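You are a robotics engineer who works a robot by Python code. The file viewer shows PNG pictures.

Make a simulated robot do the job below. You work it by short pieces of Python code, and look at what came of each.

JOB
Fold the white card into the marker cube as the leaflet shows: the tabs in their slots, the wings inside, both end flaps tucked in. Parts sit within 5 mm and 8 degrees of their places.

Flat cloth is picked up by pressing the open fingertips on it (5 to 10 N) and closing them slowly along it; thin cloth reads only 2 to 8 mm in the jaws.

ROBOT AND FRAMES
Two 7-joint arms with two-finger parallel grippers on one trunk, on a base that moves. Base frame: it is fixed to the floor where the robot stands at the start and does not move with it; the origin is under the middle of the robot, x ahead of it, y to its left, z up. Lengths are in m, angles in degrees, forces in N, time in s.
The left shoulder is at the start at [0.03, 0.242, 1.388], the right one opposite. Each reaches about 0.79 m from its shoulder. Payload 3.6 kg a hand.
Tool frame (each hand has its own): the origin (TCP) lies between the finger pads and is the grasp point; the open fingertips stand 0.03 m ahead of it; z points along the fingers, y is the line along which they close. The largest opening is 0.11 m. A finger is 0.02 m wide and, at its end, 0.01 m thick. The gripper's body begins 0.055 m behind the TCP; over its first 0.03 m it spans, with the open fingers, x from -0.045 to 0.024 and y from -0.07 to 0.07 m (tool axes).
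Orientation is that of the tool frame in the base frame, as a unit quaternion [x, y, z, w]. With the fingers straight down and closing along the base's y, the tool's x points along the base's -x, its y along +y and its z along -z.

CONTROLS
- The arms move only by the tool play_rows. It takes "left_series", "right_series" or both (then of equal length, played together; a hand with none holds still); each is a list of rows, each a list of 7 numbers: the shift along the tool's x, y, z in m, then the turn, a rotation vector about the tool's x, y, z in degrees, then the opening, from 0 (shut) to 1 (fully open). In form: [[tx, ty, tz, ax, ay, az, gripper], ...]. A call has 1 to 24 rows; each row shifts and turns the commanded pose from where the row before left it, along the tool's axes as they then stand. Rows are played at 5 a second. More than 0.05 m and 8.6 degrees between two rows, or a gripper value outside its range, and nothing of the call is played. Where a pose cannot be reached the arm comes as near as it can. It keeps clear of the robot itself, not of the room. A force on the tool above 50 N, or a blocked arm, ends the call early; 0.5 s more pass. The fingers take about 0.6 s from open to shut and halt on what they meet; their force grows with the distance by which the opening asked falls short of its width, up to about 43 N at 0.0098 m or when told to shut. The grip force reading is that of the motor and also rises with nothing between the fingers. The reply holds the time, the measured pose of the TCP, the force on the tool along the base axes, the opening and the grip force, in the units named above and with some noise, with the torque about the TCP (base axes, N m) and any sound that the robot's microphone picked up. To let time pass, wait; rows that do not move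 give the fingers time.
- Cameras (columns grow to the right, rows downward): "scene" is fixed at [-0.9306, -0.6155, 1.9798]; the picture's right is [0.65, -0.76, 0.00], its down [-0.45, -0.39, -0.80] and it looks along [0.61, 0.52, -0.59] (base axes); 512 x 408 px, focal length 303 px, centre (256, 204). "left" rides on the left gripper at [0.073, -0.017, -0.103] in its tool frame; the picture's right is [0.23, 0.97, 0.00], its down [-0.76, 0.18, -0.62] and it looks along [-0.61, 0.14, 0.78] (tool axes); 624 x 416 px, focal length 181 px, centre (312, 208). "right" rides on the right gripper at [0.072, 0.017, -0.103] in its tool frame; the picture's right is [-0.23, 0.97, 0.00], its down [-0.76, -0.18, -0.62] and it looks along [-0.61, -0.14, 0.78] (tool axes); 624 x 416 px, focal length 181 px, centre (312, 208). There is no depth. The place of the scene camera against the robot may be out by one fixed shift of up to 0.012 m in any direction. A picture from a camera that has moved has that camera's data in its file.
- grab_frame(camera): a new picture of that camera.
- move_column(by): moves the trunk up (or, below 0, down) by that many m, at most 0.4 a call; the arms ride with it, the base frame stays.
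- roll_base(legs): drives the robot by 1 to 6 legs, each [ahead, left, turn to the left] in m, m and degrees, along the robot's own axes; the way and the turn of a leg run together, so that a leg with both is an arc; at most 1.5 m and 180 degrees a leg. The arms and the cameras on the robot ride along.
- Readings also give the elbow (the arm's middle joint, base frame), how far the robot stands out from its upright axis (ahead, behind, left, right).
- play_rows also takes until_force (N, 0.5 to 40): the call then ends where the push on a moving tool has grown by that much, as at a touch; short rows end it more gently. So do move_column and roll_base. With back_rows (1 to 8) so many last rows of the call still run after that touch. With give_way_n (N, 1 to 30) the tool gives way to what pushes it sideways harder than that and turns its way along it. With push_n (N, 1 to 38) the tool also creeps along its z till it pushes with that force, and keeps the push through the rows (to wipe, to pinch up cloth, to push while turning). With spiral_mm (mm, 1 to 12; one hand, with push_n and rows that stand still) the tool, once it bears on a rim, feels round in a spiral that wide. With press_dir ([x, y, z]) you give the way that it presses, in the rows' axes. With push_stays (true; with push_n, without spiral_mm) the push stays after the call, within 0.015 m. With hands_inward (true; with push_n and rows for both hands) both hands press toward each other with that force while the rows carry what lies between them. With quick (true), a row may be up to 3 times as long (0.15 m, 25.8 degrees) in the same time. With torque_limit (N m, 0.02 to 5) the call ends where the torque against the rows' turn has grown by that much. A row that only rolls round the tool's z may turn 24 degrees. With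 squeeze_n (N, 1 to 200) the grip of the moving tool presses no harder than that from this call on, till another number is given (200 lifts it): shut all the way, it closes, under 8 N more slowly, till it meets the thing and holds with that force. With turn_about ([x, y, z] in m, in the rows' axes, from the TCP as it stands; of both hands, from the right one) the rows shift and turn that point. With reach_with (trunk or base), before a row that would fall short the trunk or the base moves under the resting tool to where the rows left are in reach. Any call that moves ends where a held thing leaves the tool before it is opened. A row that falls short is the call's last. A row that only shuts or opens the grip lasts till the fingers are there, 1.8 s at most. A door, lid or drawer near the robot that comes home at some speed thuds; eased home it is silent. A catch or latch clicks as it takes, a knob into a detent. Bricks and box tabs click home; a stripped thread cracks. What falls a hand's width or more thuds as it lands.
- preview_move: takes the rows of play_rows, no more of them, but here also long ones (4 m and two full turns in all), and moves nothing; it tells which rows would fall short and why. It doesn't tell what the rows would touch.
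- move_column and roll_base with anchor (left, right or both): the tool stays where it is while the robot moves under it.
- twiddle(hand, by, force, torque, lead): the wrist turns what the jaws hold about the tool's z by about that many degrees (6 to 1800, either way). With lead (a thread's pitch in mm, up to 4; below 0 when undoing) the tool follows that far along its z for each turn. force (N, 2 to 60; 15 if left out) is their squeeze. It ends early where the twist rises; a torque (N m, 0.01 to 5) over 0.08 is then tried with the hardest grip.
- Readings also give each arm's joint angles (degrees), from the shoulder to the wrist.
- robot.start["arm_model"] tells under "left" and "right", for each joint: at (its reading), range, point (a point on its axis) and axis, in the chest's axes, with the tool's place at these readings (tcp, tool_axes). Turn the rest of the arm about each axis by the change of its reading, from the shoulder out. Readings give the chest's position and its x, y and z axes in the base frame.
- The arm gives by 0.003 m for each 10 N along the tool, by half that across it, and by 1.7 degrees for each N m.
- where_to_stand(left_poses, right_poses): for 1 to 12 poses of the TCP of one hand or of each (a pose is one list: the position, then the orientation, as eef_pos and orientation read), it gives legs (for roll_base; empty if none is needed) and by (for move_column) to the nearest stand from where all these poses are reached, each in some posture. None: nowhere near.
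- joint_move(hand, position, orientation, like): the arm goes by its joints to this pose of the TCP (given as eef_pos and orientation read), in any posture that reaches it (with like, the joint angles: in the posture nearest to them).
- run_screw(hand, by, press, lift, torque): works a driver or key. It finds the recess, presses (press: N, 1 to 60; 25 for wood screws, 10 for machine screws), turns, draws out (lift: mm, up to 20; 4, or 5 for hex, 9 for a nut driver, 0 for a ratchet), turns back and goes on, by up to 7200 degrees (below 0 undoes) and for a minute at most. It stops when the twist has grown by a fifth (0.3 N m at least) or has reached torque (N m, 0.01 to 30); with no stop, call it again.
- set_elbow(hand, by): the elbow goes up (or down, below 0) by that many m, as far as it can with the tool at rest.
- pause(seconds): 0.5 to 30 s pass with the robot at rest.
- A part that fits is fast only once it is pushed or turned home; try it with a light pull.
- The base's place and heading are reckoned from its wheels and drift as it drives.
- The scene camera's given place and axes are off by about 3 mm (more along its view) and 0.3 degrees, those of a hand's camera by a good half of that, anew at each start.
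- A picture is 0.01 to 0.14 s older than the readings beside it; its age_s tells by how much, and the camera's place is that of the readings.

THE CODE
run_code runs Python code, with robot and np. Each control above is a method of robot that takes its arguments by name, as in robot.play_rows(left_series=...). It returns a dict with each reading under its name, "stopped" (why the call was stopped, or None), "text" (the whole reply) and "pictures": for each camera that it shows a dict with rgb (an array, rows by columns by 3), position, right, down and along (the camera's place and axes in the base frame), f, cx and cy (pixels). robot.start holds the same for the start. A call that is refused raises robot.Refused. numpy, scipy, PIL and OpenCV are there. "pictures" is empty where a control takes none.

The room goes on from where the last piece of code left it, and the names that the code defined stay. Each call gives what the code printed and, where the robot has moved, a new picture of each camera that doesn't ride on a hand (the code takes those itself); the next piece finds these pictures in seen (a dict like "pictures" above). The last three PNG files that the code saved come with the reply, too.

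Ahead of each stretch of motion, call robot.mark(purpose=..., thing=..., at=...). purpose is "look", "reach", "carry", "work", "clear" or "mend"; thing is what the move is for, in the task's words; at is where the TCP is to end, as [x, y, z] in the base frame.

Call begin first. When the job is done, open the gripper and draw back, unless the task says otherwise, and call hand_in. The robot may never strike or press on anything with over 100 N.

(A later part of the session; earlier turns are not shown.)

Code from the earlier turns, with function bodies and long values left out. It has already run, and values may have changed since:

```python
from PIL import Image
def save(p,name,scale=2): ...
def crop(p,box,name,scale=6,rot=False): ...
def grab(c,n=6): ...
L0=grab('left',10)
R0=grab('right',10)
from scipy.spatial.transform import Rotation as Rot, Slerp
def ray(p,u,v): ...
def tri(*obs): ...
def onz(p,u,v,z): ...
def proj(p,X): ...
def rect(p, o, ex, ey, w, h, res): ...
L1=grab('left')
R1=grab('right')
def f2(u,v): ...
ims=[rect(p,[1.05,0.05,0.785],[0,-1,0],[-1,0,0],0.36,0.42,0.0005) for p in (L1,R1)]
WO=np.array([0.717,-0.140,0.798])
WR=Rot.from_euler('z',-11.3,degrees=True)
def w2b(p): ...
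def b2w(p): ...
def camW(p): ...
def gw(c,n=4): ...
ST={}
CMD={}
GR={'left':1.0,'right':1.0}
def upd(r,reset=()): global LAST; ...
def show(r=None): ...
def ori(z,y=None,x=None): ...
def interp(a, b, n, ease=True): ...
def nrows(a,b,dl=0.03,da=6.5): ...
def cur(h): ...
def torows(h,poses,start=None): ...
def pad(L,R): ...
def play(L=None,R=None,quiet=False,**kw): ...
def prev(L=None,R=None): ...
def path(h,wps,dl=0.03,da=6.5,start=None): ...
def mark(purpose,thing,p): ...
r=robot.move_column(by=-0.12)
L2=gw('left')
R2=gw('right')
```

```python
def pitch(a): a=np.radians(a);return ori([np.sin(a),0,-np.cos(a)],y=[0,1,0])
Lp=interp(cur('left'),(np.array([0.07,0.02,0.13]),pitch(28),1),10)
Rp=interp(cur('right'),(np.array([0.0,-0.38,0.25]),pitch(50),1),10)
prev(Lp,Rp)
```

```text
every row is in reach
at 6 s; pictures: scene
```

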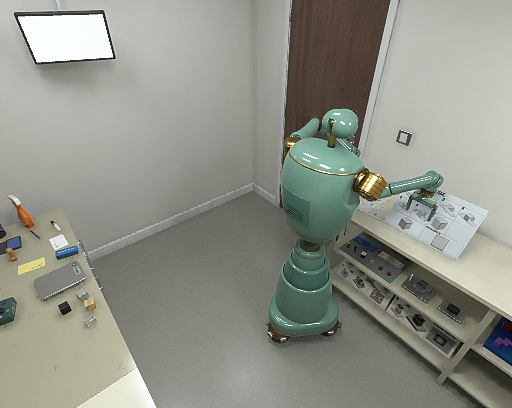

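```python
mark("look","leaflet and white card",Lp[-1][0])
play(Lp,Rp)
L3=gw('left',8);R3=gw('right',8)
crop(L3,(0,0,624,260),'a.png',2.5,True);crop(R3,(0,0,624,260),'b.png',2.5,True)
Image.fromarray(rect(L3,[0.30,0.17,0.002],[0,-1,0],[-1,0,0],0.34,0.37,0.0003)).save('c.png')
```

```text
t 8.3 stopped: None
left p [0.0697 0.0183 0.1288] z [ 0.468 -0.001 -0.884] y [0.003 1.    0.   ] F [0.6 0.2 0.5] open 0.11 0.0 err [-0.0003 -0.0017 -0.0012] 0.2
    q [86.2, 5.5, -110.9, 72.8, 76.9, -70.3, 102.1] elbow [-0.144  0.253  0.413]
right p [ 0.0009 -0.3792  0.2495] z [ 0.768 -0.002 -0.64 ] y [ 0.001  1.    -0.002] F [-0.2  0.3  1. ] open 0.11 0.0 err [ 0.0009  0.0008 -0.0005] 0.3
    q [35.4, -15.3, 44.4, 120.6, 143.2, 118.0, 94.4] elbow [-0.272 -0.17   0.218]
  ! left joints allow a turn about the tool's z of: [270.0, -70.0]
  ! right joints allow a turn about the tool's z of: [10.0, -300.0]
at 8 s; pictures: scene, a.png, b.png, c.png
```

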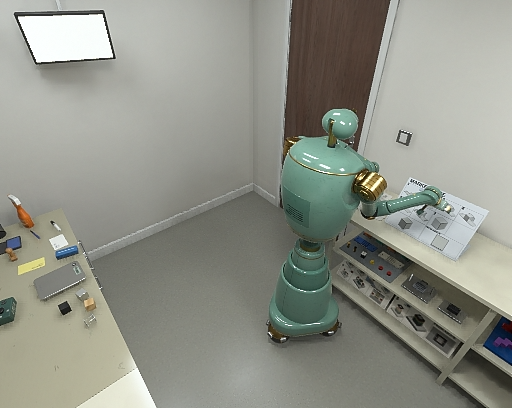

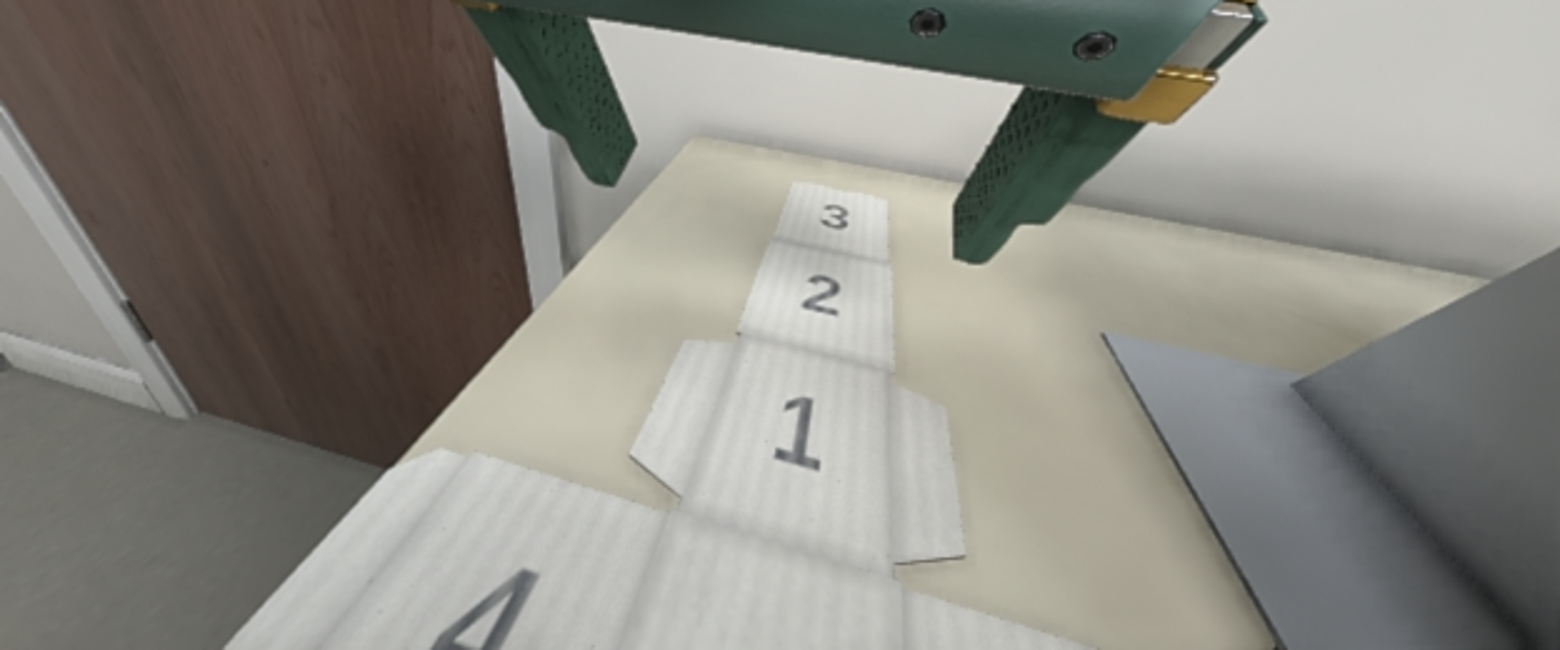

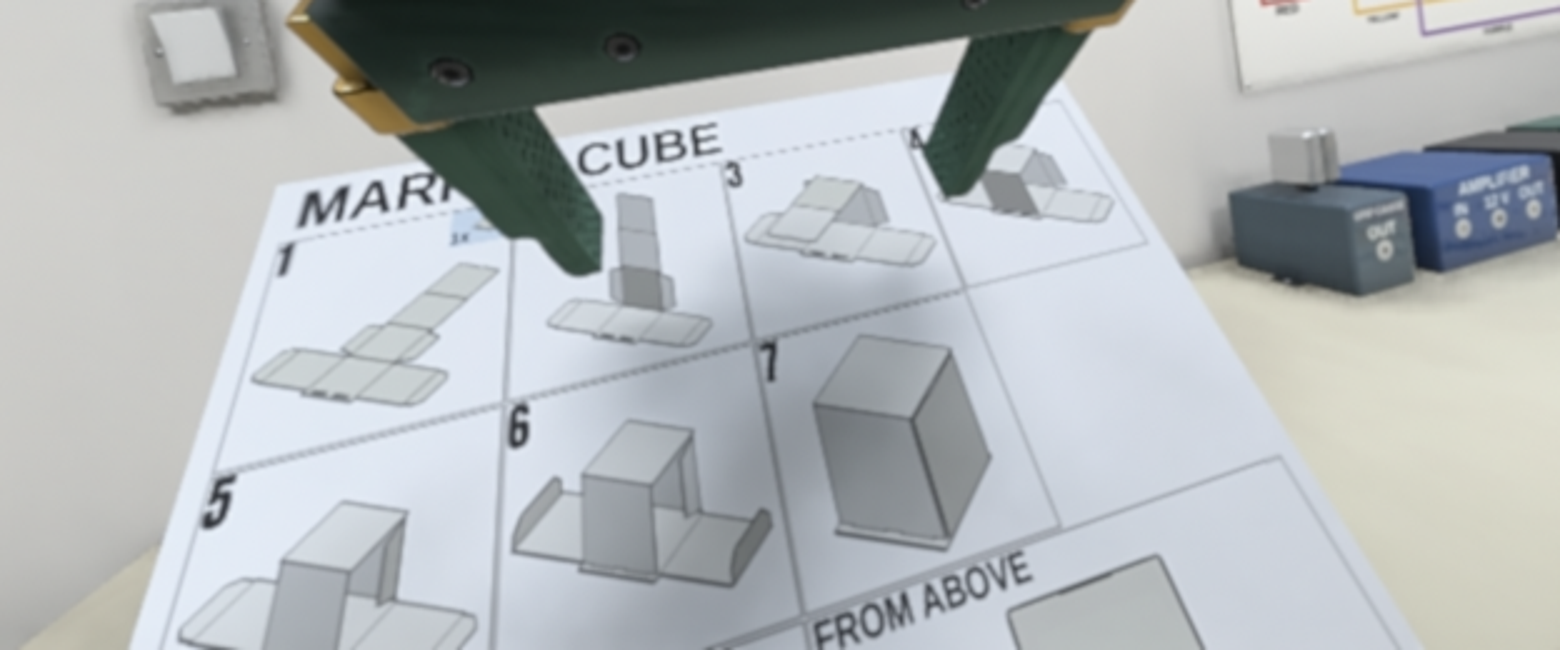

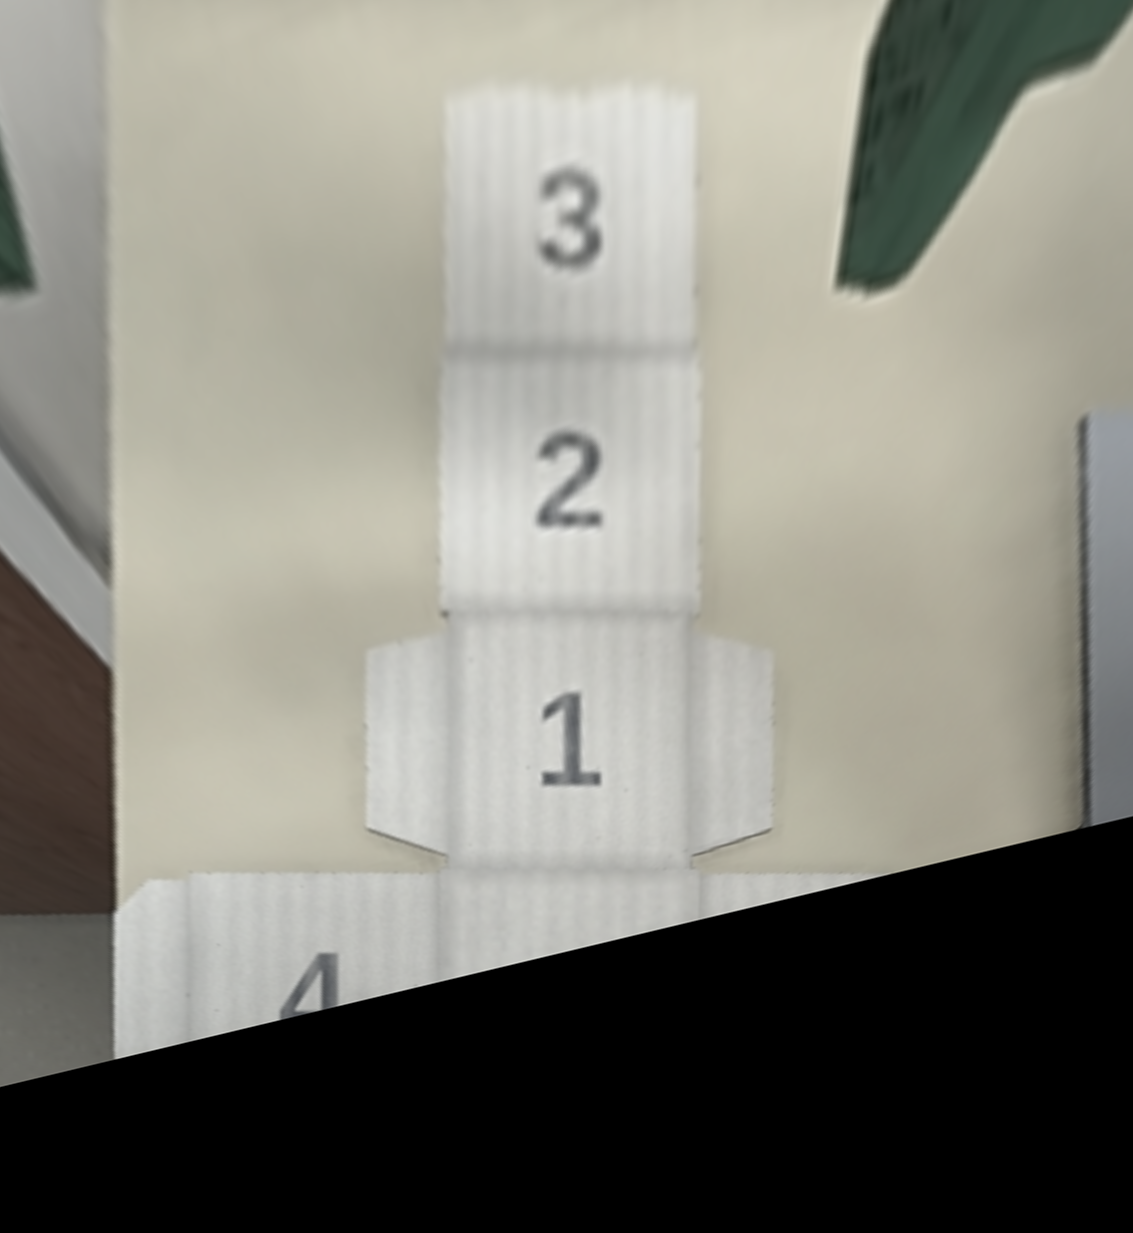

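```python
sl=np.array([np.sin(np.radians(30)),0,np.cos(np.radians(30))])
Image.fromarray(rect(R3,np.array([-0.023,-0.15,0.003])+sl*0.30,[0,-1,0],-sl,0.43,0.24,0.00027)).save('a.png')
ims=[rect(p,[0.13,0.17,0.002],[0,-1,0],[-1,0,0],0.34,0.19,0.0003) for p in (L2,R2)]
Image.fromarray(np.vstack(ims)).save('b.png')
crop(L3,(220,20,400,200),'c.png',6,True)
def f25(u,v): return 624-u/2.5,260-v/2.5
R1w=camW(R1);L1w=camW(L1)
print(tri((L3,*f25(821,295)),(R2,*f2(261,441)),(R1w,*f2(345,505))))
print(tri((L3,*f25(630,456)),(R2,*f2(138,557)),(L2,*f2(684,406))))
print(tri((L3,*f25(965,556)),(R2,*f2(297,527)),(L2,*f2(789,426))))
print(tri((L3,*f25(947,406)),(R2,*f2(312,474))))
print(onz(L3,*f25(693,138),0),onz(L3,*f25(1103,334),0.002),onz(L3,*f25(1292,383),0.002),onz(L2,*f2(563,580),0),onz(R2,*f2(400,588),0))
```

```text
(array([ 0.1512, -0.0002,  0.0039]), [0.001, 0.0015, 0.001])
(array([0.0492, 0.0583, 0.0049]), [0.0006, 0.002, 0.0014])
(array([ 0.049 , -0.0601,  0.0038]), [0.0014, 0.0024, 0.0011])
(array([ 0.0996, -0.0606,  0.0061]), [0.0022, 0.0022])
[0.3172 0.1396 0.    ] [ 0.1745 -0.1551  0.002 ] [ 0.1696 -0.2435  0.002 ] [-0.1617  0.1324  0.    ] [-0.0228 -0.1522  0.    ]
at 8 s; pictures: a.png, b.png, c.png
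```

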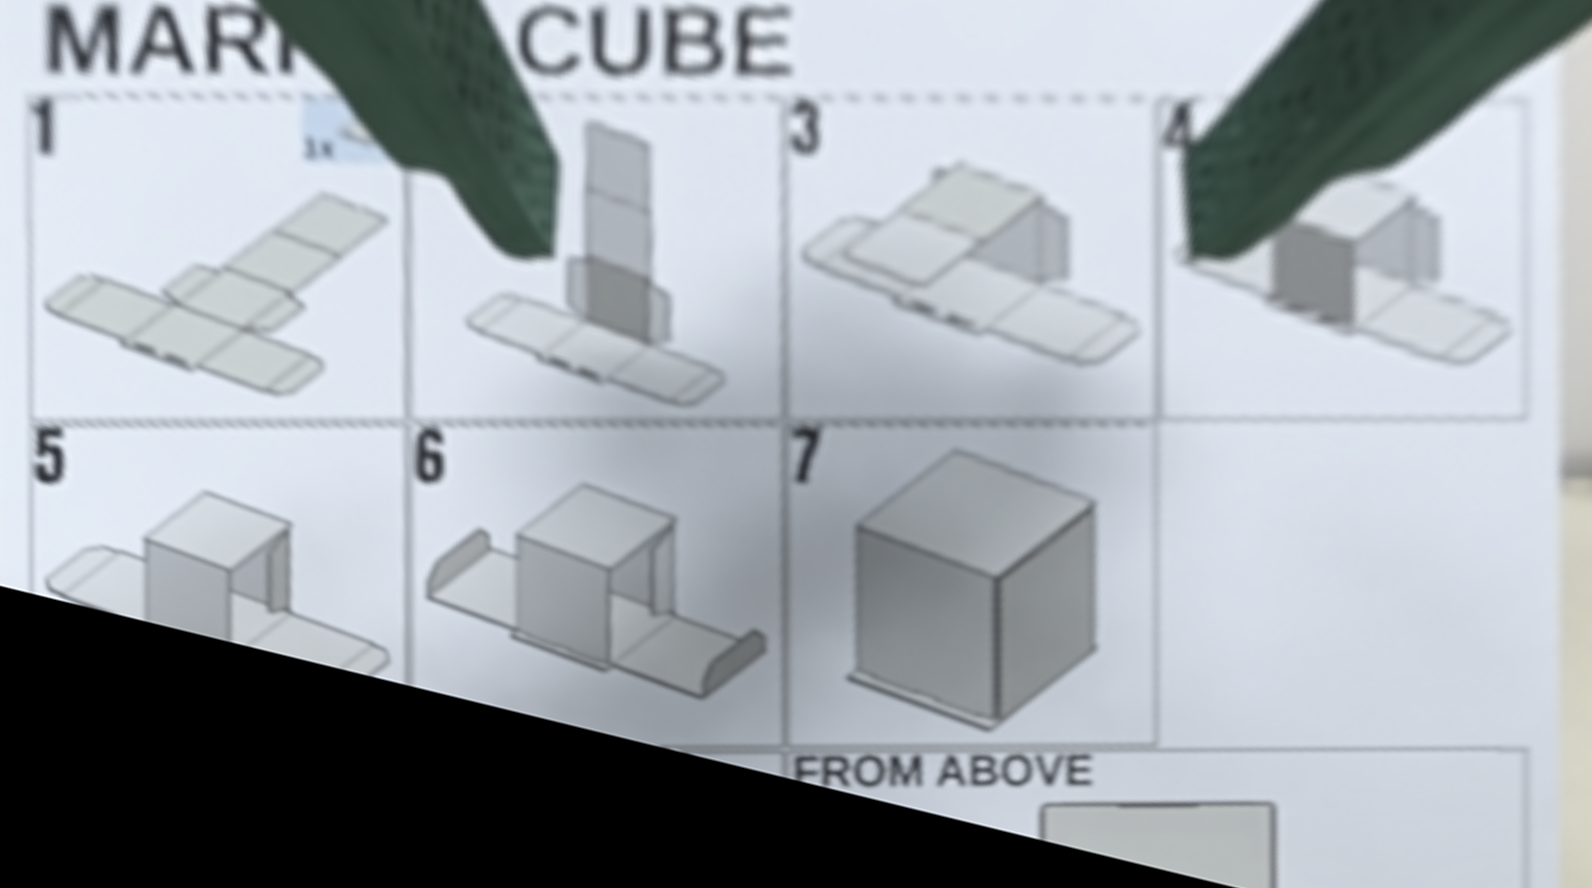

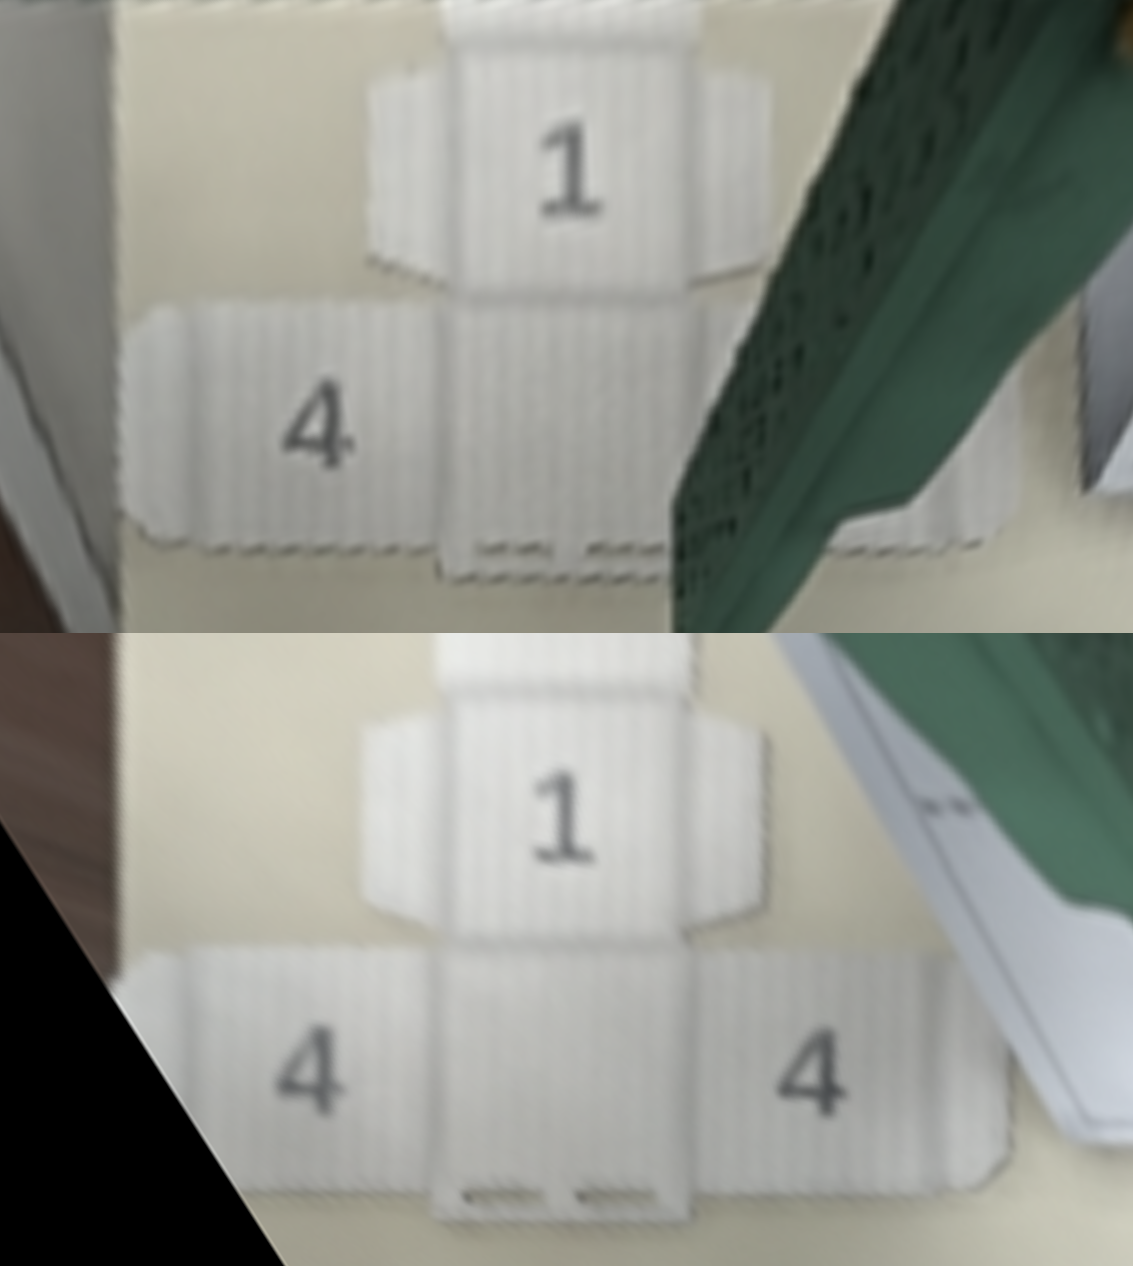

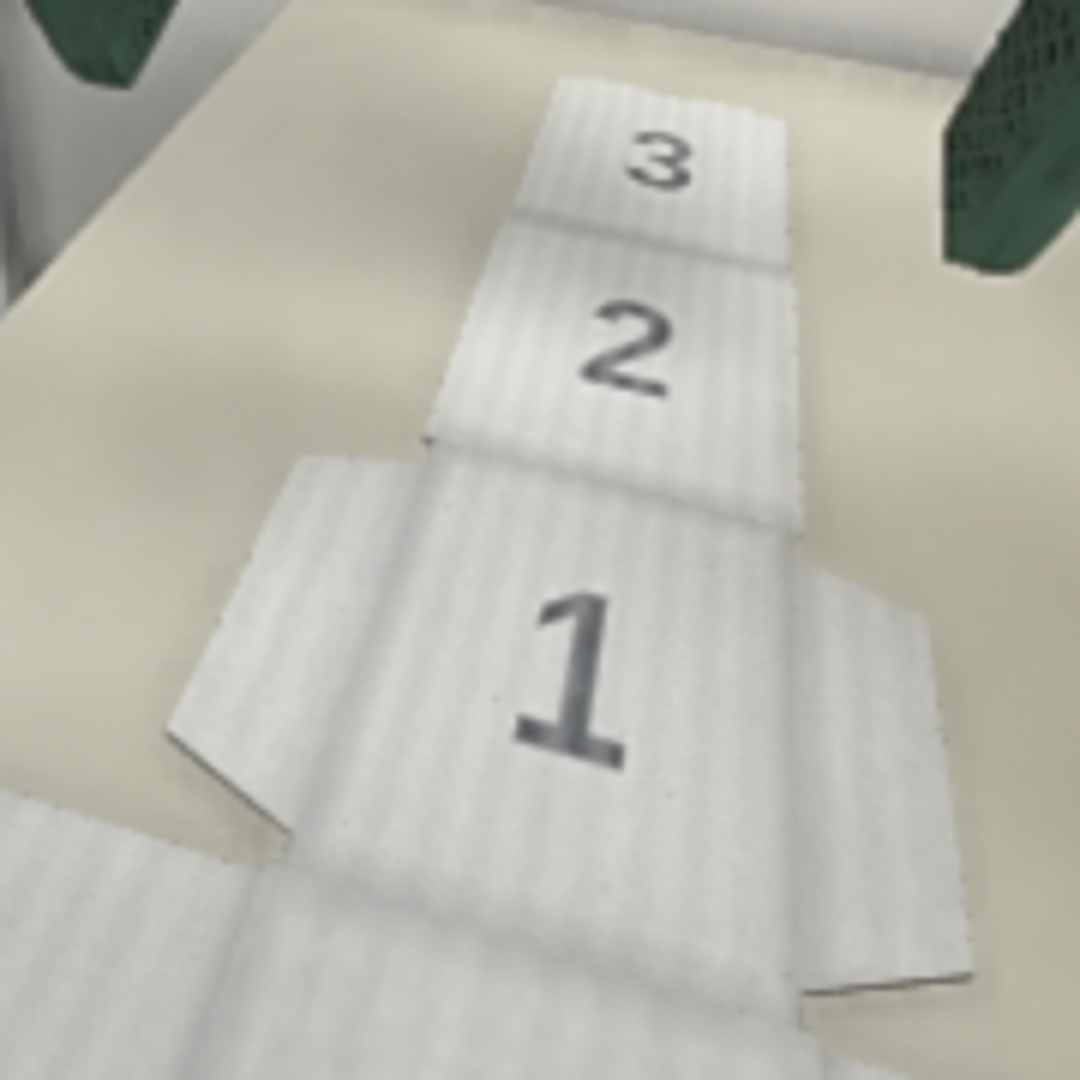

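```python
import time
from scipy.optimize import least_squares
AM=robot.start['arm_model']
def rod(a,t):
    K=np.array([[0,-a[2],a[1]],[a[2],0,-a[0]],[-a[1],a[0],0]]);return np.eye(3)+np.sin(t)*K+(1-np.cos(t))*K@K
AX={h:[np.array(a)/np.linalg.norm(a) for a in AM[h]['axis']] for h in AM}
def chestW(r=None):
    r=r or LAST
    return b2w(r['chest position']),WR.inv().as_matrix()@np.array(r['chest axes']).T
def fk(h,q,ch=None):
    m=AM[h];t,R=ch or chestW();t=t.copy();pts=[]
    for i in range(7):
        p=np.array(m['point'][i]);pts.append(R@p+t)
        Q=rod(AX[h][i],np.radians(q[i]-m['at'][i]));t=t+R@(p-Q@p);R=R@Q
    return R@np.array(m['tcp'])+t,R@np.array(m['tool_axes']).T,np.array(pts)
for h in AM:
    p,R,pts=fk(h,LAST[h+'_joint angles']);print(h,p,ST[h][0],np.degrees((Rot.from_matrix(R).inv()*ST[h][1]).magnitude()));print(pts, np.linalg.norm(pts[3]-pts[1]),np.linalg.norm(pts[5]-pts[3]))
def ik(h,p,R,q0,ch=None,w=0.002):
    lo,hi=np.array(AM[h]['range']).T;M=R.as_matrix();q0=np.clip(q0,lo+1,hi-1);ch=ch or chestW()
    def f(q):
        a,B,_=fk(h,q,ch)
        return np.r_[(a-p)*100,Rot.from_matrix(M.T@B).as_rotvec()*30,(q-q0)*w,0.05*((q-(lo+hi)/2)/((hi-lo)/2))**6]
    s=least_squares(f,q0,bounds=(lo,hi),x_scale=30,max_nfev=60)
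    return s.x,np.linalg.norm(s.fun[:6])
def chest_at(dz):
    t,R=chestW();return t+np.array([-0.15*dz,0,dz]),rod(np.array([0,1,0]),np.radians(-26.7*dz))@R
def sols(h,p,R,ch=None,n=14,seed=0):
    rg=np.random.default_rng(seed);lo,hi=np.array(AM[h]['range']).T;out=[]
    for i in range(n):
        q,e=ik(h,p,R,lo+(hi-lo)*(0.1+0.8*rg.random(7)),ch,w=0.0003)
        if e<0.1: out.append(q)
    return out
# card model (frame C: W shifted): hinge B-1 at x=XH
def Ry(a): return Rot.from_rotvec([0,-np.radians(a),0])
def strip_pose(c,a1,a2,a3,s=0.02,ytcp=0.048,l1=0.076,l2=0.076):
    e=lambda a:np.array([np.cos(np.radians(a)),0,np.sin(np.radians(a))])
    p=np.array([c[0]+0.040,c[1]+ytcp,0.003])+l1*e(a1)+l2*e(a1+a2)+s*e(a1+a2+a3)
    return p,Ry(a1+a2+a3)*ori([0,-1,0],x=[-1,0,0])
c=(-0.10,0.117)
seq=[(0,0,0),(20,15,0),(50,15,0),(80,15,0),(105,15,0),(90,60,0),(90,90,0),(85,90,30),(85,90,60),(85,85,90),(90,90,90)]
for dz in (-0.2,):
  ch=chest_at(dz)
  for q in sols('left',*strip_pose(c,0,0,0),ch,n=10):
    print('start',q.round(0),fk('left',q,ch)[2][3]);es=[]
    for a in seq[1:]:
        q,e=ik('left',*strip_pose(c,*a),q,ch);es.append(round(e,2))
    print('   end',q.round(0),max(es))
```

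```text
left [0.0683 0.0189 0.1291] [0.0697 0.0183 0.1288] 0.06860185646357622
[[-0.4506  0.1821  0.4685]
 [-0.4511  0.2501  0.4685]
 [-0.3591  0.2597  0.4546]
 [-0.143   0.2551  0.4113]
 [-0.0855  0.187   0.3741]
 [-0.0207  0.0189  0.297 ]
 [ 0.0051  0.019   0.2484]] 0.31333834039026504 0.28955069813055584
right [-0.0003 -0.3782  0.2485] [ 0.0009 -0.3792  0.2495] 0.07167173223158603
[[-0.4481 -0.1653  0.4686]
 [-0.4476 -0.2333  0.4686]
 [-0.4019 -0.2083  0.3909]
 [-0.2743 -0.1695  0.2155]
 [-0.2178 -0.2384  0.2529]
 [-0.1461 -0.3779  0.3702]
 [-0.1039 -0.3781  0.3349]] 0.3133036376576929 0.2895179969436917
at 8 s; pictures: none, as the robot has not moved
```

```python
c=(-0.105,0.117)
for dz in (-0.26,):
  ch=chest_at(dz)
  for q in sols('left',*strip_pose(c,0,0,0),ch,n=12):
    print('start',q.round(0),fk('left',q,ch)[2][3]);es=[]
    for a in seq[1:]:
        q,e=ik('left',*strip_pose(c,*a),q,ch);es.append(round(e,2))
    print('   end',q.round(0),es,fk('left',q,ch)[2][3])
def hold_pose(tip,tilt,yaw=0):
    a=np.radians(tilt);R=Rot.from_euler('z',yaw,degrees=True)*ori([0,np.sin(a),-np.cos(a)],y=[1,0,0])
    return np.array(tip)-R.apply([-0.009,0,0.03]),R
for q in sols('right',*hold_pose([0,-0.03,0.0035],20),ch,n=10):
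    q2,e=ik('right',*hold_pose([c[0],c[1]-0.03,0.0035],50),q,ch)
    print(q.round(0),fk('right',q,ch)[2][3],q2.round(0),round(e,2),fk('right',q2,ch)[2][3])
```

```text
start [  92.   32. -118.   51.   -3.   91.  121.] [-0.142   0.3961  0.145 ]
   end [  65.   77.  -81.  126.  -16.   49. -128.] [np.float64(0.0), np.float64(0.0), np.float64(0.0), np.float64(0.0), np.float64(0.0), np.float64(0.0), np.float64(0.0), np.float64(0.0), np.float64(0.0), np.float64(0.0)] [-0.3346  0.5488  0.1528]
start [ 100.   -4.  144.   51.    1. -152.   19.] [-0.1007  0.2482  0.174 ]
   end [  17.   -3.   23.  126.  159. -144. -170.] [np.float64(0.05), np.float64(2.91), np.float64(3.83), np.float64(2.18), np.float64(1.9), np.float64(12.24), np.float64(19.59), np.float64(29.31), np.float64(0.0), np.float64(0.0)] [-0.356   0.2466 -0.1018]
start [  90.   33. -113.   51. -134.  -90.   -3.] [-0.1452  0.3989  0.1381]
   end [  19.    1.   34.  126. -164. -164. -143.] [np.float64(0.0), np.float64(0.0), np.float64(0.0), np.float64(0.0), np.float64(0.0), np.float64(7.35), np.float64(13.62), np.float64(8.37), np.float64(8.76), np.float64(8.89)] [-0.3509  0.2718 -0.1001]
start [  56.   12.   -1.   51.  141. -120.   46.] [-0.1797  0.3148  0.0068]
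   end [  18.   -5.   25.  126.  163. -150. -164.] [np.float64(0.0), np.float64(0.0), np.float64(0.0), np.float64(0.0), np.float64(0.0), np.float64(0.0), np.float64(0.0), np.float64(0.0), np.float64(0.0), np.float64(0.0)] [-0.3505  0.2344 -0.1003]
start [  90.   33. -114.   51. -132.  -91.   -4.] [-0.1444  0.3982  0.1397]
   end [  19.    1.   34.  126. -164. -164. -143.] [np.float64(0.0), np.float64(0.0), np.float64(0.0), np.float64(0.0), np.float64(0.0), np.float64(7.35), np.float64(13.62), np.float64(8.37), np.float64(8.76), np.float64(8.89)] [-0.3509  0.2718 -0.1001]
[ 132.   20. -129.  100.  143.  -51.  158.] [-0.1392 -0.3151  0.3429] [ 130.   16. -132.  121.  134.    1.  147.] 0.0 [-0.1311 -0.2978  0.3357]
[  93.   28.  -77.  100. -119.   97.  -49.] [-0.1228 -0.355   0.1678] [  68.   26.  -65.  121. -128.   73.  -26.] 0.0 [-0.158  -0.343   0.0539]
[  99.   29.  -85.  100. -111.   89.  -46.] [-0.122  -0.3587  0.195 ] [  75.   28.  -73.  121. -123.   65.  -21.] 0.0 [-0.1462 -0.3546  0.0859]
[ 121.   26. -113.  100.  -84.   64.  -43.] [-0.1283 -0.3449  0.2895] [ 100.   30.  -99.  121. -109.   38.   -6.] 0.0 [-0.1236 -0.3619  0.1917]
[  62.    7.  -33.  100.  163.  164. -105.] [-0.1535 -0.2556  0.0261] [ 31. -16. -22. 121. 160. 149. -99.] 0.0 [-0.2866 -0.1361 -0.0655]
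at 8 s; pictures: none, as the robot has not moved
```

```python
def handpts(h,g=1.0):
    s=1 if h=='right' else -1;o=0.055*g;P=[]
    for y in (-1,1):
        for x in (-0.01,0.01): P+= [[x,y*o,0.03],[x,y*(o+0.01),0.03],[x,y*(o+0.016),-0.02]]
        for x in (-0.045,0.024):
            for z in (-0.055,-0.125): P.append([x,y*0.075,z])
    for d in np.vstack([np.eye(3),-np.eye(3)]): P.append(np.array([0.073,s*0.017,-0.108])+0.022*d)
    for d in np.vstack([np.eye(3),-np.eye(3)]): P.append(np.array([0,0,-0.19])+0.05*d)
    return np.array(P)
def d_leaf(X):
    X=np.atleast_2d(X);n=np.array([-np.cos(np.radians(30)),0,0.5])
    a=np.stack([(X-[-0.023,0,0])@n,X[:,1]+0.152,X[:,2]-0.28,X[:,0]-0.18,-0.59-X[:,1]],1)
    return np.where((a>0).any(1),np.linalg.norm(np.maximum(a,0),axis=1),a.max(1))
def d_tab(X):
    X=np.atleast_2d(X);a=np.stack([-0.162-X[:,0],X[:,1]-0.136,X[:,2]-0.002],1)
    return np.where((a>0).any(1),np.linalg.norm(np.maximum(a,0),axis=1),a.max(1))
def jline(h,q1,ch=None,n=9):
    q0=np.array(LAST[h+'_joint angles'])
    for t in np.linspace(0,1,n):
        p,R,pts=fk(h,q0+(q1-q0)*t,ch);X=p+handpts(h)@R.T
        print(round(t,2),p.round(3),R[:,2].round(2),'elb',pts[3].round(2),'leaf',d_leaf(X).min().round(3),(d_leaf(pts[3:5]).min()-0.05).round(3),'tab',d_tab(X).min().round(3))
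pL=np.array([0.06,0.25,0.33]);RL=ori([0,-np.cos(np.radians(20)),-np.sin(np.radians(20))],x=[-1,0,0])
qL,e=ik('left',pL,RL,np.array([100,32,-118,60,-3,91,121.]));print(qL,e);jline('left',qL)
pR,RR=hold_pose([-0.06,-0.03,0.30],20)
qR,e=ik('right',pR,RR,np.array([105,29,-85,100,-111,89,-46.]));print(qR,e);jline('right',qR,n=13)
```

```text
[ 106.0475   42.9814 -129.9948   61.1978  -16.3998   87.5931  135.0636] 0.0004064674851177584
0.0 [0.068 0.019 0.129] [ 0.47 -0.   -0.88] elb [-0.14  0.26  0.41] leaf 0.096 0.377 tab 0.096
0.12 [0.121 0.032 0.154] [ 0.6  -0.17 -0.78] elb [-0.14  0.28  0.42] leaf 0.114 0.406 tab 0.107
0.25 [0.16  0.048 0.189] [ 0.68 -0.34 -0.65] elb [-0.14  0.31  0.44] leaf 0.129 0.439 tab 0.131
0.38 [0.181 0.068 0.226] [ 0.69 -0.51 -0.52] elb [-0.15  0.33  0.45] leaf 0.15 0.474 tab 0.162
0.5 [0.183 0.091 0.259] [ 0.63 -0.66 -0.41] elb [-0.16  0.36  0.46] leaf 0.177 0.511 tab 0.192
0.62 [0.168 0.12  0.285] [ 0.51 -0.79 -0.35] elb [-0.17  0.38  0.47] leaf 0.215 0.549 tab 0.216
0.75 [0.14  0.157 0.304] [ 0.35 -0.88 -0.33] elb [-0.18  0.4   0.48] leaf 0.265 0.588 tab 0.233
0.88 [0.103 0.201 0.317] [ 0.17 -0.93 -0.34] elb [-0.19  0.43  0.49] leaf 0.323 0.627 tab 0.25
1.0 [0.06 0.25 0.33] [-0.   -0.94 -0.34] elb [-0.21  0.45  0.5 ] leaf 0.381 0.665 tab 0.278
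[  97.9844   30.7616  -86.4173  104.7419 -106.9871   89.3978  -42.2126] 0.00010589084478217072
0.0 [-0.    -0.378  0.248] [ 0.77 -0.   -0.64] elb [-0.27 -0.17  0.22] leaf 0.073 0.245 tab 0.219
0.08 [ 0.012 -0.41   0.302] [ 0.67 -0.31 -0.67] elb [-0.25 -0.19  0.23] leaf 0.077 0.236 tab 0.245
0.17 [ 0.004 -0.436  0.379] [ 0.54 -0.63 -0.56] elb [-0.22 -0.2   0.25] leaf 0.123 0.235 tab 0.306
0.25 [-0.025 -0.445  0.472] [ 0.34 -0.88 -0.32] elb [-0.2  -0.22  0.27] leaf 0.231 0.242 tab 0.398
0.33 [-0.076 -0.425  0.568] [ 0.08 -1.   -0.02] elb [-0.19 -0.23  0.3 ] leaf 0.343 0.24 tab 0.481
0.42 [-0.142 -0.37   0.646] [-0.24 -0.93  0.27] elb [-0.17 -0.25  0.32] leaf 0.42 0.242 tab 0.527
0.5 [-0.21  -0.285  0.69 ] [-0.57 -0.7   0.43] elb [-0.16 -0.26  0.35] leaf 0.455 0.25 tab 0.555
0.58 [-0.264 -0.184  0.688] [-0.84 -0.35  0.42] elb [-0.15 -0.28  0.37] leaf 0.452 0.262 tab 0.557
0.67 [-0.29  -0.086  0.641] [-0.97  0.03  0.23] elb [-0.15 -0.29  0.4 ] leaf 0.448 0.278 tab 0.531
0.75 [-0.278 -0.011  0.562] [-0.94  0.34 -0.1 ] elb [-0.15 -0.31  0.42] leaf 0.421 0.298 tab 0.486
0.83 [-0.228  0.025  0.469] [-0.73  0.5  -0.47] elb [-0.15 -0.33  0.44] leaf 0.355 0.32 tab 0.401
0.92 [-0.151  0.017  0.387] [-0.39  0.5  -0.77] elb [-0.16 -0.35  0.47] leaf 0.27 0.332 tab 0.328
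1.0 [-0.06  -0.032  0.331] [ 0.    0.34 -0.94] elb [-0.16 -0.37  0.49] leaf 0.176 0.339 tab 0.298
at 8 s; pictures: none, as the robot has not moved
```

```python
def side(h,tilt,pit=0):
    # camera toward the robot; tilt>0 leans the hand to its own side (fingers point inward)
    s=1 if h=='right' else -1
    return Rot.from_euler('x',s*tilt,degrees=True)*pitch(pit)
pR=np.array([-0.11,-0.19,0.20]);RR=side('right',32)
qR,e=ik('right',pR,RR,np.array([90,35,-85,105,80,-80,90.]));print(qR,e);jline('right',qR,n=13)
```

```text
[ 72.467   65.2994 -84.4327 118.1653 114.799  -66.405   63.9659] 0.0009211340717734257
0.0 [-0.    -0.378  0.248] [ 0.77 -0.   -0.64] elb [-0.27 -0.17  0.22] leaf 0.073 0.245 tab 0.219
0.08 [ 0.03  -0.418  0.333] [ 0.82 -0.29 -0.49] elb [-0.26 -0.2   0.22] leaf 0.075 0.24 tab 0.278
0.17 [ 0.047 -0.432  0.434] [ 0.85 -0.49 -0.21] elb [-0.24 -0.23  0.23] leaf 0.133 0.239 tab 0.367
0.25 [ 0.049 -0.414  0.537] [ 0.82 -0.55  0.15] elb [-0.23 -0.26  0.25] leaf 0.245 0.243 tab 0.439
0.33 [ 0.038 -0.361  0.625] [ 0.74 -0.44  0.5 ] elb [-0.22 -0.29  0.26] leaf 0.313 0.25 tab 0.485
0.42 [ 0.018 -0.282  0.681] [ 0.63 -0.19  0.75] elb [-0.21 -0.33  0.28] leaf 0.35 0.256 tab 0.499
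0.5 [-0.003 -0.192  0.694] [0.51 0.16 0.85] elb [-0.21 -0.35  0.3 ] leaf 0.367 0.265 tab 0.489
0.58 [-0.022 -0.108  0.661] [0.4  0.52 0.76] elb [-0.22 -0.38  0.32] leaf 0.346 0.273 tab 0.478
0.67 [-0.035 -0.048  0.589] [0.31 0.8  0.51] elb [-0.22 -0.41  0.34] leaf 0.307 0.281 tab 0.448
0.75 [-0.045 -0.025  0.49 ] [0.25 0.96 0.15] elb [-0.24 -0.44  0.36] leaf 0.243 0.291 tab 0.387
0.83 [-0.057 -0.045  0.382] [ 0.19  0.95 -0.25] elb [-0.25 -0.46  0.38] leaf 0.175 0.302 tab 0.309
0.92 [-0.077 -0.103  0.281] [ 0.11  0.79 -0.6 ] elb [-0.27 -0.48  0.4 ] leaf 0.144 0.317 tab 0.209
1.0 [-0.11 -0.19  0.2 ] [ 0.    0.53 -0.85] elb [-0.3  -0.5   0.41] leaf 0.137 0.335 tab 0.138
at 8 s; pictures: none, as the robot has not moved
```

```python
q0=np.array(LAST['right_joint angles']);best=[]
rg=np.random.default_rng(1)
for i in range(1500):
    q=np.array([rg.uniform(30,90),rg.uniform(10,60),rg.uniform(-80,-10),rg.uniform(95,130),rg.uniform(70,140),rg.uniform(-45,-20),rg.uniform(20,110)])
    p,R,pts=fk('right',q)
    if not(0.42<p[2]<0.52 and -0.25<p[1]<-0.05 and p[0]<0.05): continue
    X=np.array([fk('right',q0+(q-q0)*t)[0] for t in np.linspace(0,1,7)])
    dev=np.linalg.norm(X-np.linspace(X[0],X[-1],7),axis=1).max()
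    best.append((dev+p[0],dev,q.round(0),p.round(3),R[:,2].round(2),R[:,0].round(2),pts[3].round(2)))
best.sort(key=lambda a:a[0])
for b in best[:10]: print(*b[1:])
```

```text
0.288165359522857 [ 30.  44. -19. 125. 131. -40. 108.] [-0.08  -0.103  0.451] [0.25 0.95 0.2 ] [-0.57 -0.02  0.82] [-0.32 -0.44  0.27]
0.3049752117459426 [ 32.  51. -12. 129. 128. -44.  30.] [-0.092 -0.135  0.491] [0.29 0.95 0.12] [-0.74  0.3  -0.6 ] [-0.33 -0.47  0.3 ]
0.3017946316307454 [ 34.  59. -13. 126. 135. -41. 102.] [-0.075 -0.163  0.494] [0.35 0.93 0.08] [-0.73  0.21  0.66] [-0.34 -0.5   0.34]
0.25946248568036395 [ 39.  29. -22. 119. 116. -28.  51.] [-0.03  -0.071  0.515] [0.34 0.83 0.44] [-0.92  0.38 -0.01] [-0.27 -0.37  0.25]
0.3377309452476699 [ 53.  51. -43. 125. 134. -41.  59.] [-0.108 -0.051  0.446] [ 0.06  1.   -0.03] [-1.    0.06  0.03] [-0.27 -0.46  0.34]
0.3377891110976186 [ 54.  45. -32. 129. 113. -43.  59.] [-0.106 -0.05   0.511] [0.18 0.98 0.03] [-0.88  0.17 -0.45] [-0.25 -0.44  0.34]
0.33751106294403244 [ 62.  55. -44. 129. 125. -29.  73.] [-0.099 -0.063  0.517] [0.2  0.98 0.06] [-0.98  0.19  0.06] [-0.27 -0.48  0.38]
0.2218146531007967 [ 36.  11. -15. 104. 130. -41.  99.] [ 0.017 -0.061  0.497] [0.31 0.75 0.58] [-0.56 -0.35  0.75] [-0.26 -0.29  0.22]
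0.24526722672220214 [ 37.  32. -29. 111. 138. -29.  33.] [-0.006 -0.068  0.452] [0.34 0.85 0.4 ] [-0.94  0.33  0.1 ] [-0.28 -0.38  0.25]
0.2696445861242703 [ 37.  40. -24. 120. 120. -26.  27.] [-0.024 -0.103  0.483] [0.41 0.85 0.33] [-0.77  0.52 -0.38] [-0.29 -0.42  0.27]
at 8 s; pictures: none, as the robot has not moved
```

```python
def tip2tcp(tip,R,off=(0,0,0.03)): return np.asarray(tip,float)-R.apply(off)
Rl=pitch(15)
Lp=interp(cur('left'),(tip2tcp([0.025,-0.001,0.016],Rl,(0.009,0,0.03)),Rl,0.04/0.11),11)
Rr=ori([0.75,0.55,0.1],x=[-0.1,0.2,-1])
pR=np.array([-0.02,-0.2,0.45])
print(ik('right',pR,Rr,q0))
Rp=interp(cur('right'),(pR,Rr,0.0),11)
prev(Lp,Rp)
```

```text
(array([ 49.727 , -23.    ,  42.8435, 133.0747, 164.    , 147.9397,  90.4991]), np.float64(4.279123290903129))
right hand would fall short: row 6, 7, 8, 9, 10, 11 (row 6: the arm would meet the robot's body; short by 0.023 m and 5.0 degrees; another posture of the arm reaches the last pose; with reach_with the robot looks for a place from which the rows are in reach)
at 8 s; pictures: scene
```

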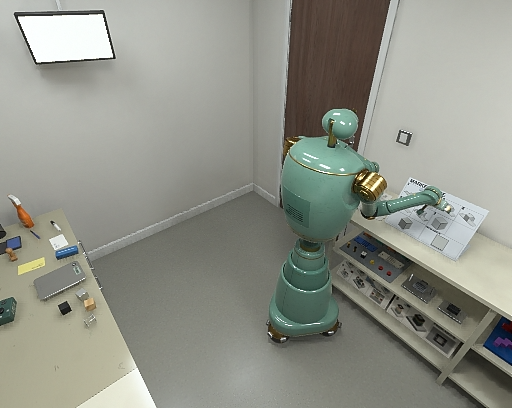

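```python
best=[]
for i in range(3000):
    q=np.array([rg.uniform(30,90),rg.uniform(10,60),rg.uniform(-80,-10),rg.uniform(85,130),rg.uniform(70,150),rg.uniform(-35,-18),rg.uniform(20,110)])
    p,R,pts=fk('right',q)
    if not(0.42<p[2]<0.62 and -0.15<p[1]<0.0 and p[0]<0.08): continue
    X=np.array([fk('right',q0+(q-q0)*t)[0] for t in np.linspace(0,1,7)])
    d=X[-1]-X[0];d/=np.linalg.norm(d);Y=X-X[0];dev=np.linalg.norm(Y-np.outer(Y@d,d),axis=1).max()
    best.append((dev,q.round(0),p.round(3),R[:,2].round(2),R[:,0].round(2),pts[3].round(2)))
best.sort(key=lambda a:a[0])
for b in best[:10]: print(*b)
```

```text
0.17435054472414577 [ 46.  11. -24.  95. 150. -18.  75.] [ 0.077 -0.049  0.536] [0.46 0.58 0.68] [-0.5  -0.46  0.73] [-0.22 -0.28  0.25]
0.1864489076159692 [ 35.  10. -25.  97. 136. -27.  45.] [ 0.051 -0.017  0.433] [0.46 0.71 0.54] [-0.83  0.12  0.55] [-0.27 -0.27  0.21]
0.19077266050522815 [ 35.  23. -21. 101. 143. -21.  69.] [ 0.07  -0.119  0.45 ] [0.56 0.64 0.52] [-0.63 -0.08  0.78] [-0.28 -0.35  0.23]
0.19165614663119088 [ 37.  12. -21. 103. 130. -23.  97.] [ 0.045 -0.053  0.492] [0.46 0.65 0.61] [-0.45 -0.42  0.79] [-0.26 -0.29  0.22]
0.19399368249240795 [ 48.  20. -14. 102. 147. -28.  22.] [ 0.034 -0.136  0.608] [0.31 0.61 0.73] [-0.89  0.46  0.01] [-0.22 -0.33  0.27]
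0.19562985635952815 [ 42.  25. -19. 105. 144. -20.  57.] [ 0.048 -0.131  0.544] [0.45 0.62 0.64] [-0.84  0.05  0.54] [-0.25 -0.35  0.26]
0.197192093058033 [ 49.  19. -21.  93. 148. -31.  83.] [ 0.077 -0.098  0.544] [0.38 0.69 0.62] [-0.6  -0.32  0.73] [-0.22 -0.33  0.27]
0.20181996334781632 [ 41.  13. -13. 114. 123. -22.  48.] [-0.008 -0.103  0.599] [0.33 0.57 0.75] [-0.93  0.32  0.17] [-0.24 -0.29  0.24]
0.20260756769748223 [ 39.  20. -20. 108. 130. -18.  22.] [ 0.034 -0.093  0.527] [0.46 0.63 0.62] [-0.83  0.56  0.04] [-0.26 -0.33  0.24]
0.2059304102113713 [ 50.  20. -25. 102. 139. -20.  53.] [ 0.046 -0.073  0.576] [0.37 0.68 0.63] [-0.91  0.11  0.41] [-0.22 -0.33  0.28]
at 8 s; pictures: none, as the robot has not moved
```

```python
Rp=interp(cur('right'),(np.array([0.0,-0.38,0.42]),pitch(72),0.0),11)
r=prev(Lp,Rp)
if 'every row' in r['text']:
    mark("reach","white card",Lp[-1][0]); play(Lp,Rp)
    L4=gw('left',8)
    crop(L4,(0,0,624,260),'a.png',2.5,True)
    Image.fromarray(rect(L4,[0.06,0.15,0.0035],[0,-1,0],[-1,0,0],0.30,0.12,0.0002)).save('b.png')
```

```text
every row is in reach
t 11.0 stopped: None
left p [ 0.0253 -0.0011  0.0458] z [ 0.257 -0.003 -0.966] y [ 0.001  1.    -0.002] F [-0.  -0.3  0.1] open 0.0402 0.0 err [-0.0006 -0.0001 -0.0015] 0.2
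    q [76.0, -0.6, -109.5, 60.0, 85.4, -69.2, 91.8] elbow [-0.16   0.221  0.361]
right p [ 0.0016 -0.3793  0.4194] z [ 0.95   0.001 -0.311] y [-0.001  1.    -0.001] F [-0.6  0.2  0.3] open 0.0001 33.2 err [ 0.0016  0.0007 -0.0006] 0.2
    q [48.3, -10.3, 41.2, 130.7, 145.4, 128.0, 95.8] elbow [-0.218 -0.195  0.259]
  ! left joints allow a turn about the tool's z of: [260.0, -80.0]
  ! right joints allow a turn about the tool's z of: [100.0, -290.0]
at 11 s; pictures: scene, a.png, b.png
```

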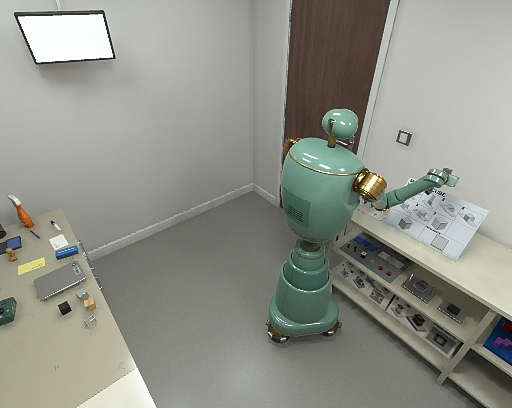

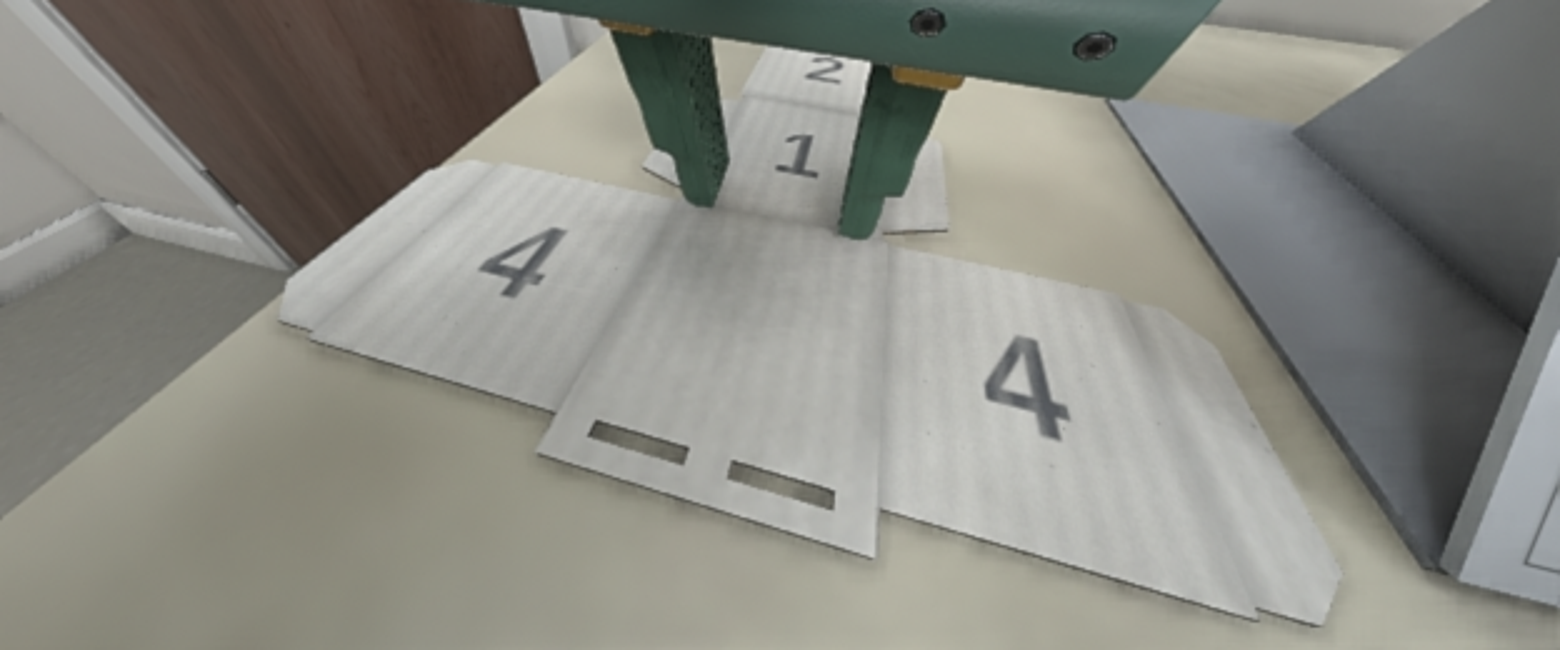

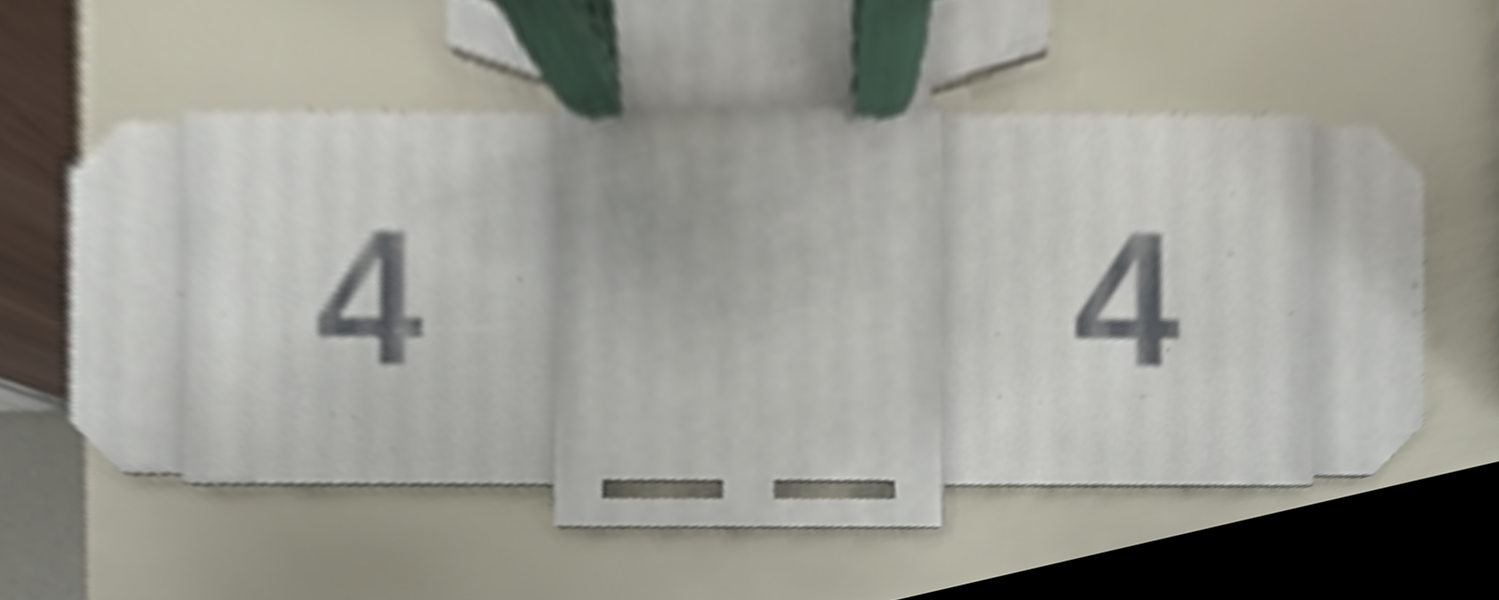

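```python
tp=tip2tcp([0.025,-0.010,0.006],Rl,(0.009,0,0.03));g=0.03/0.11
Lp=interp(cur('left'),(tp,Rl,g),3,False)+interp((tp,Rl,g),(tp-[0,0,0.007],Rl,g),7,False)
mark("reach","white card",tp)
play(Lp,until_force=2.5)
p,R=ST['left'];print('tip',p+R.apply([0.009,0,0.03]),LAST['left_moment'])
```

```text
t 12.6 stopped: stopped in row 6 (left hand): the force on the tool changed by as much as was asked; the commanded pose now lies on the row's line, as far along as the tool got
left p [ 0.025  -0.0105  0.0351] z [ 0.257 -0.001 -0.966] y [ 0.001  1.    -0.   ] F [0.5 0.1 0.5] open 0.0298 0.6 err [0. 0. 0.] 0.0
    q [74.1, -3.2, -109.3, 55.4, 85.1, -68.3, 90.0] elbow [-0.165  0.211  0.351]
right p [ 0.0016 -0.379   0.4179] z [ 0.95   0.    -0.313] y [-0.001  1.    -0.001] F [-1.1 -0.3 -0.3] open 0.0001 33.7 err [ 0.0016  0.001  -0.0021] 0.3
    q [48.2, -10.4, 41.2, 130.8, 145.4, 127.9, 95.8] elbow [-0.221 -0.195  0.259]
  ! left joints allow a turn about the tool's z of: [260.0, -80.0]
  ! stopped in row 6 (left hand): the force on the tool changed by as much as was asked; the commanded pose now lies on the row's line, as far along as the tool got
tip [ 0.0241 -0.0105  0.0038] [0.01, -0.01, 0.03]
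at 13 s; pictures: scene
```

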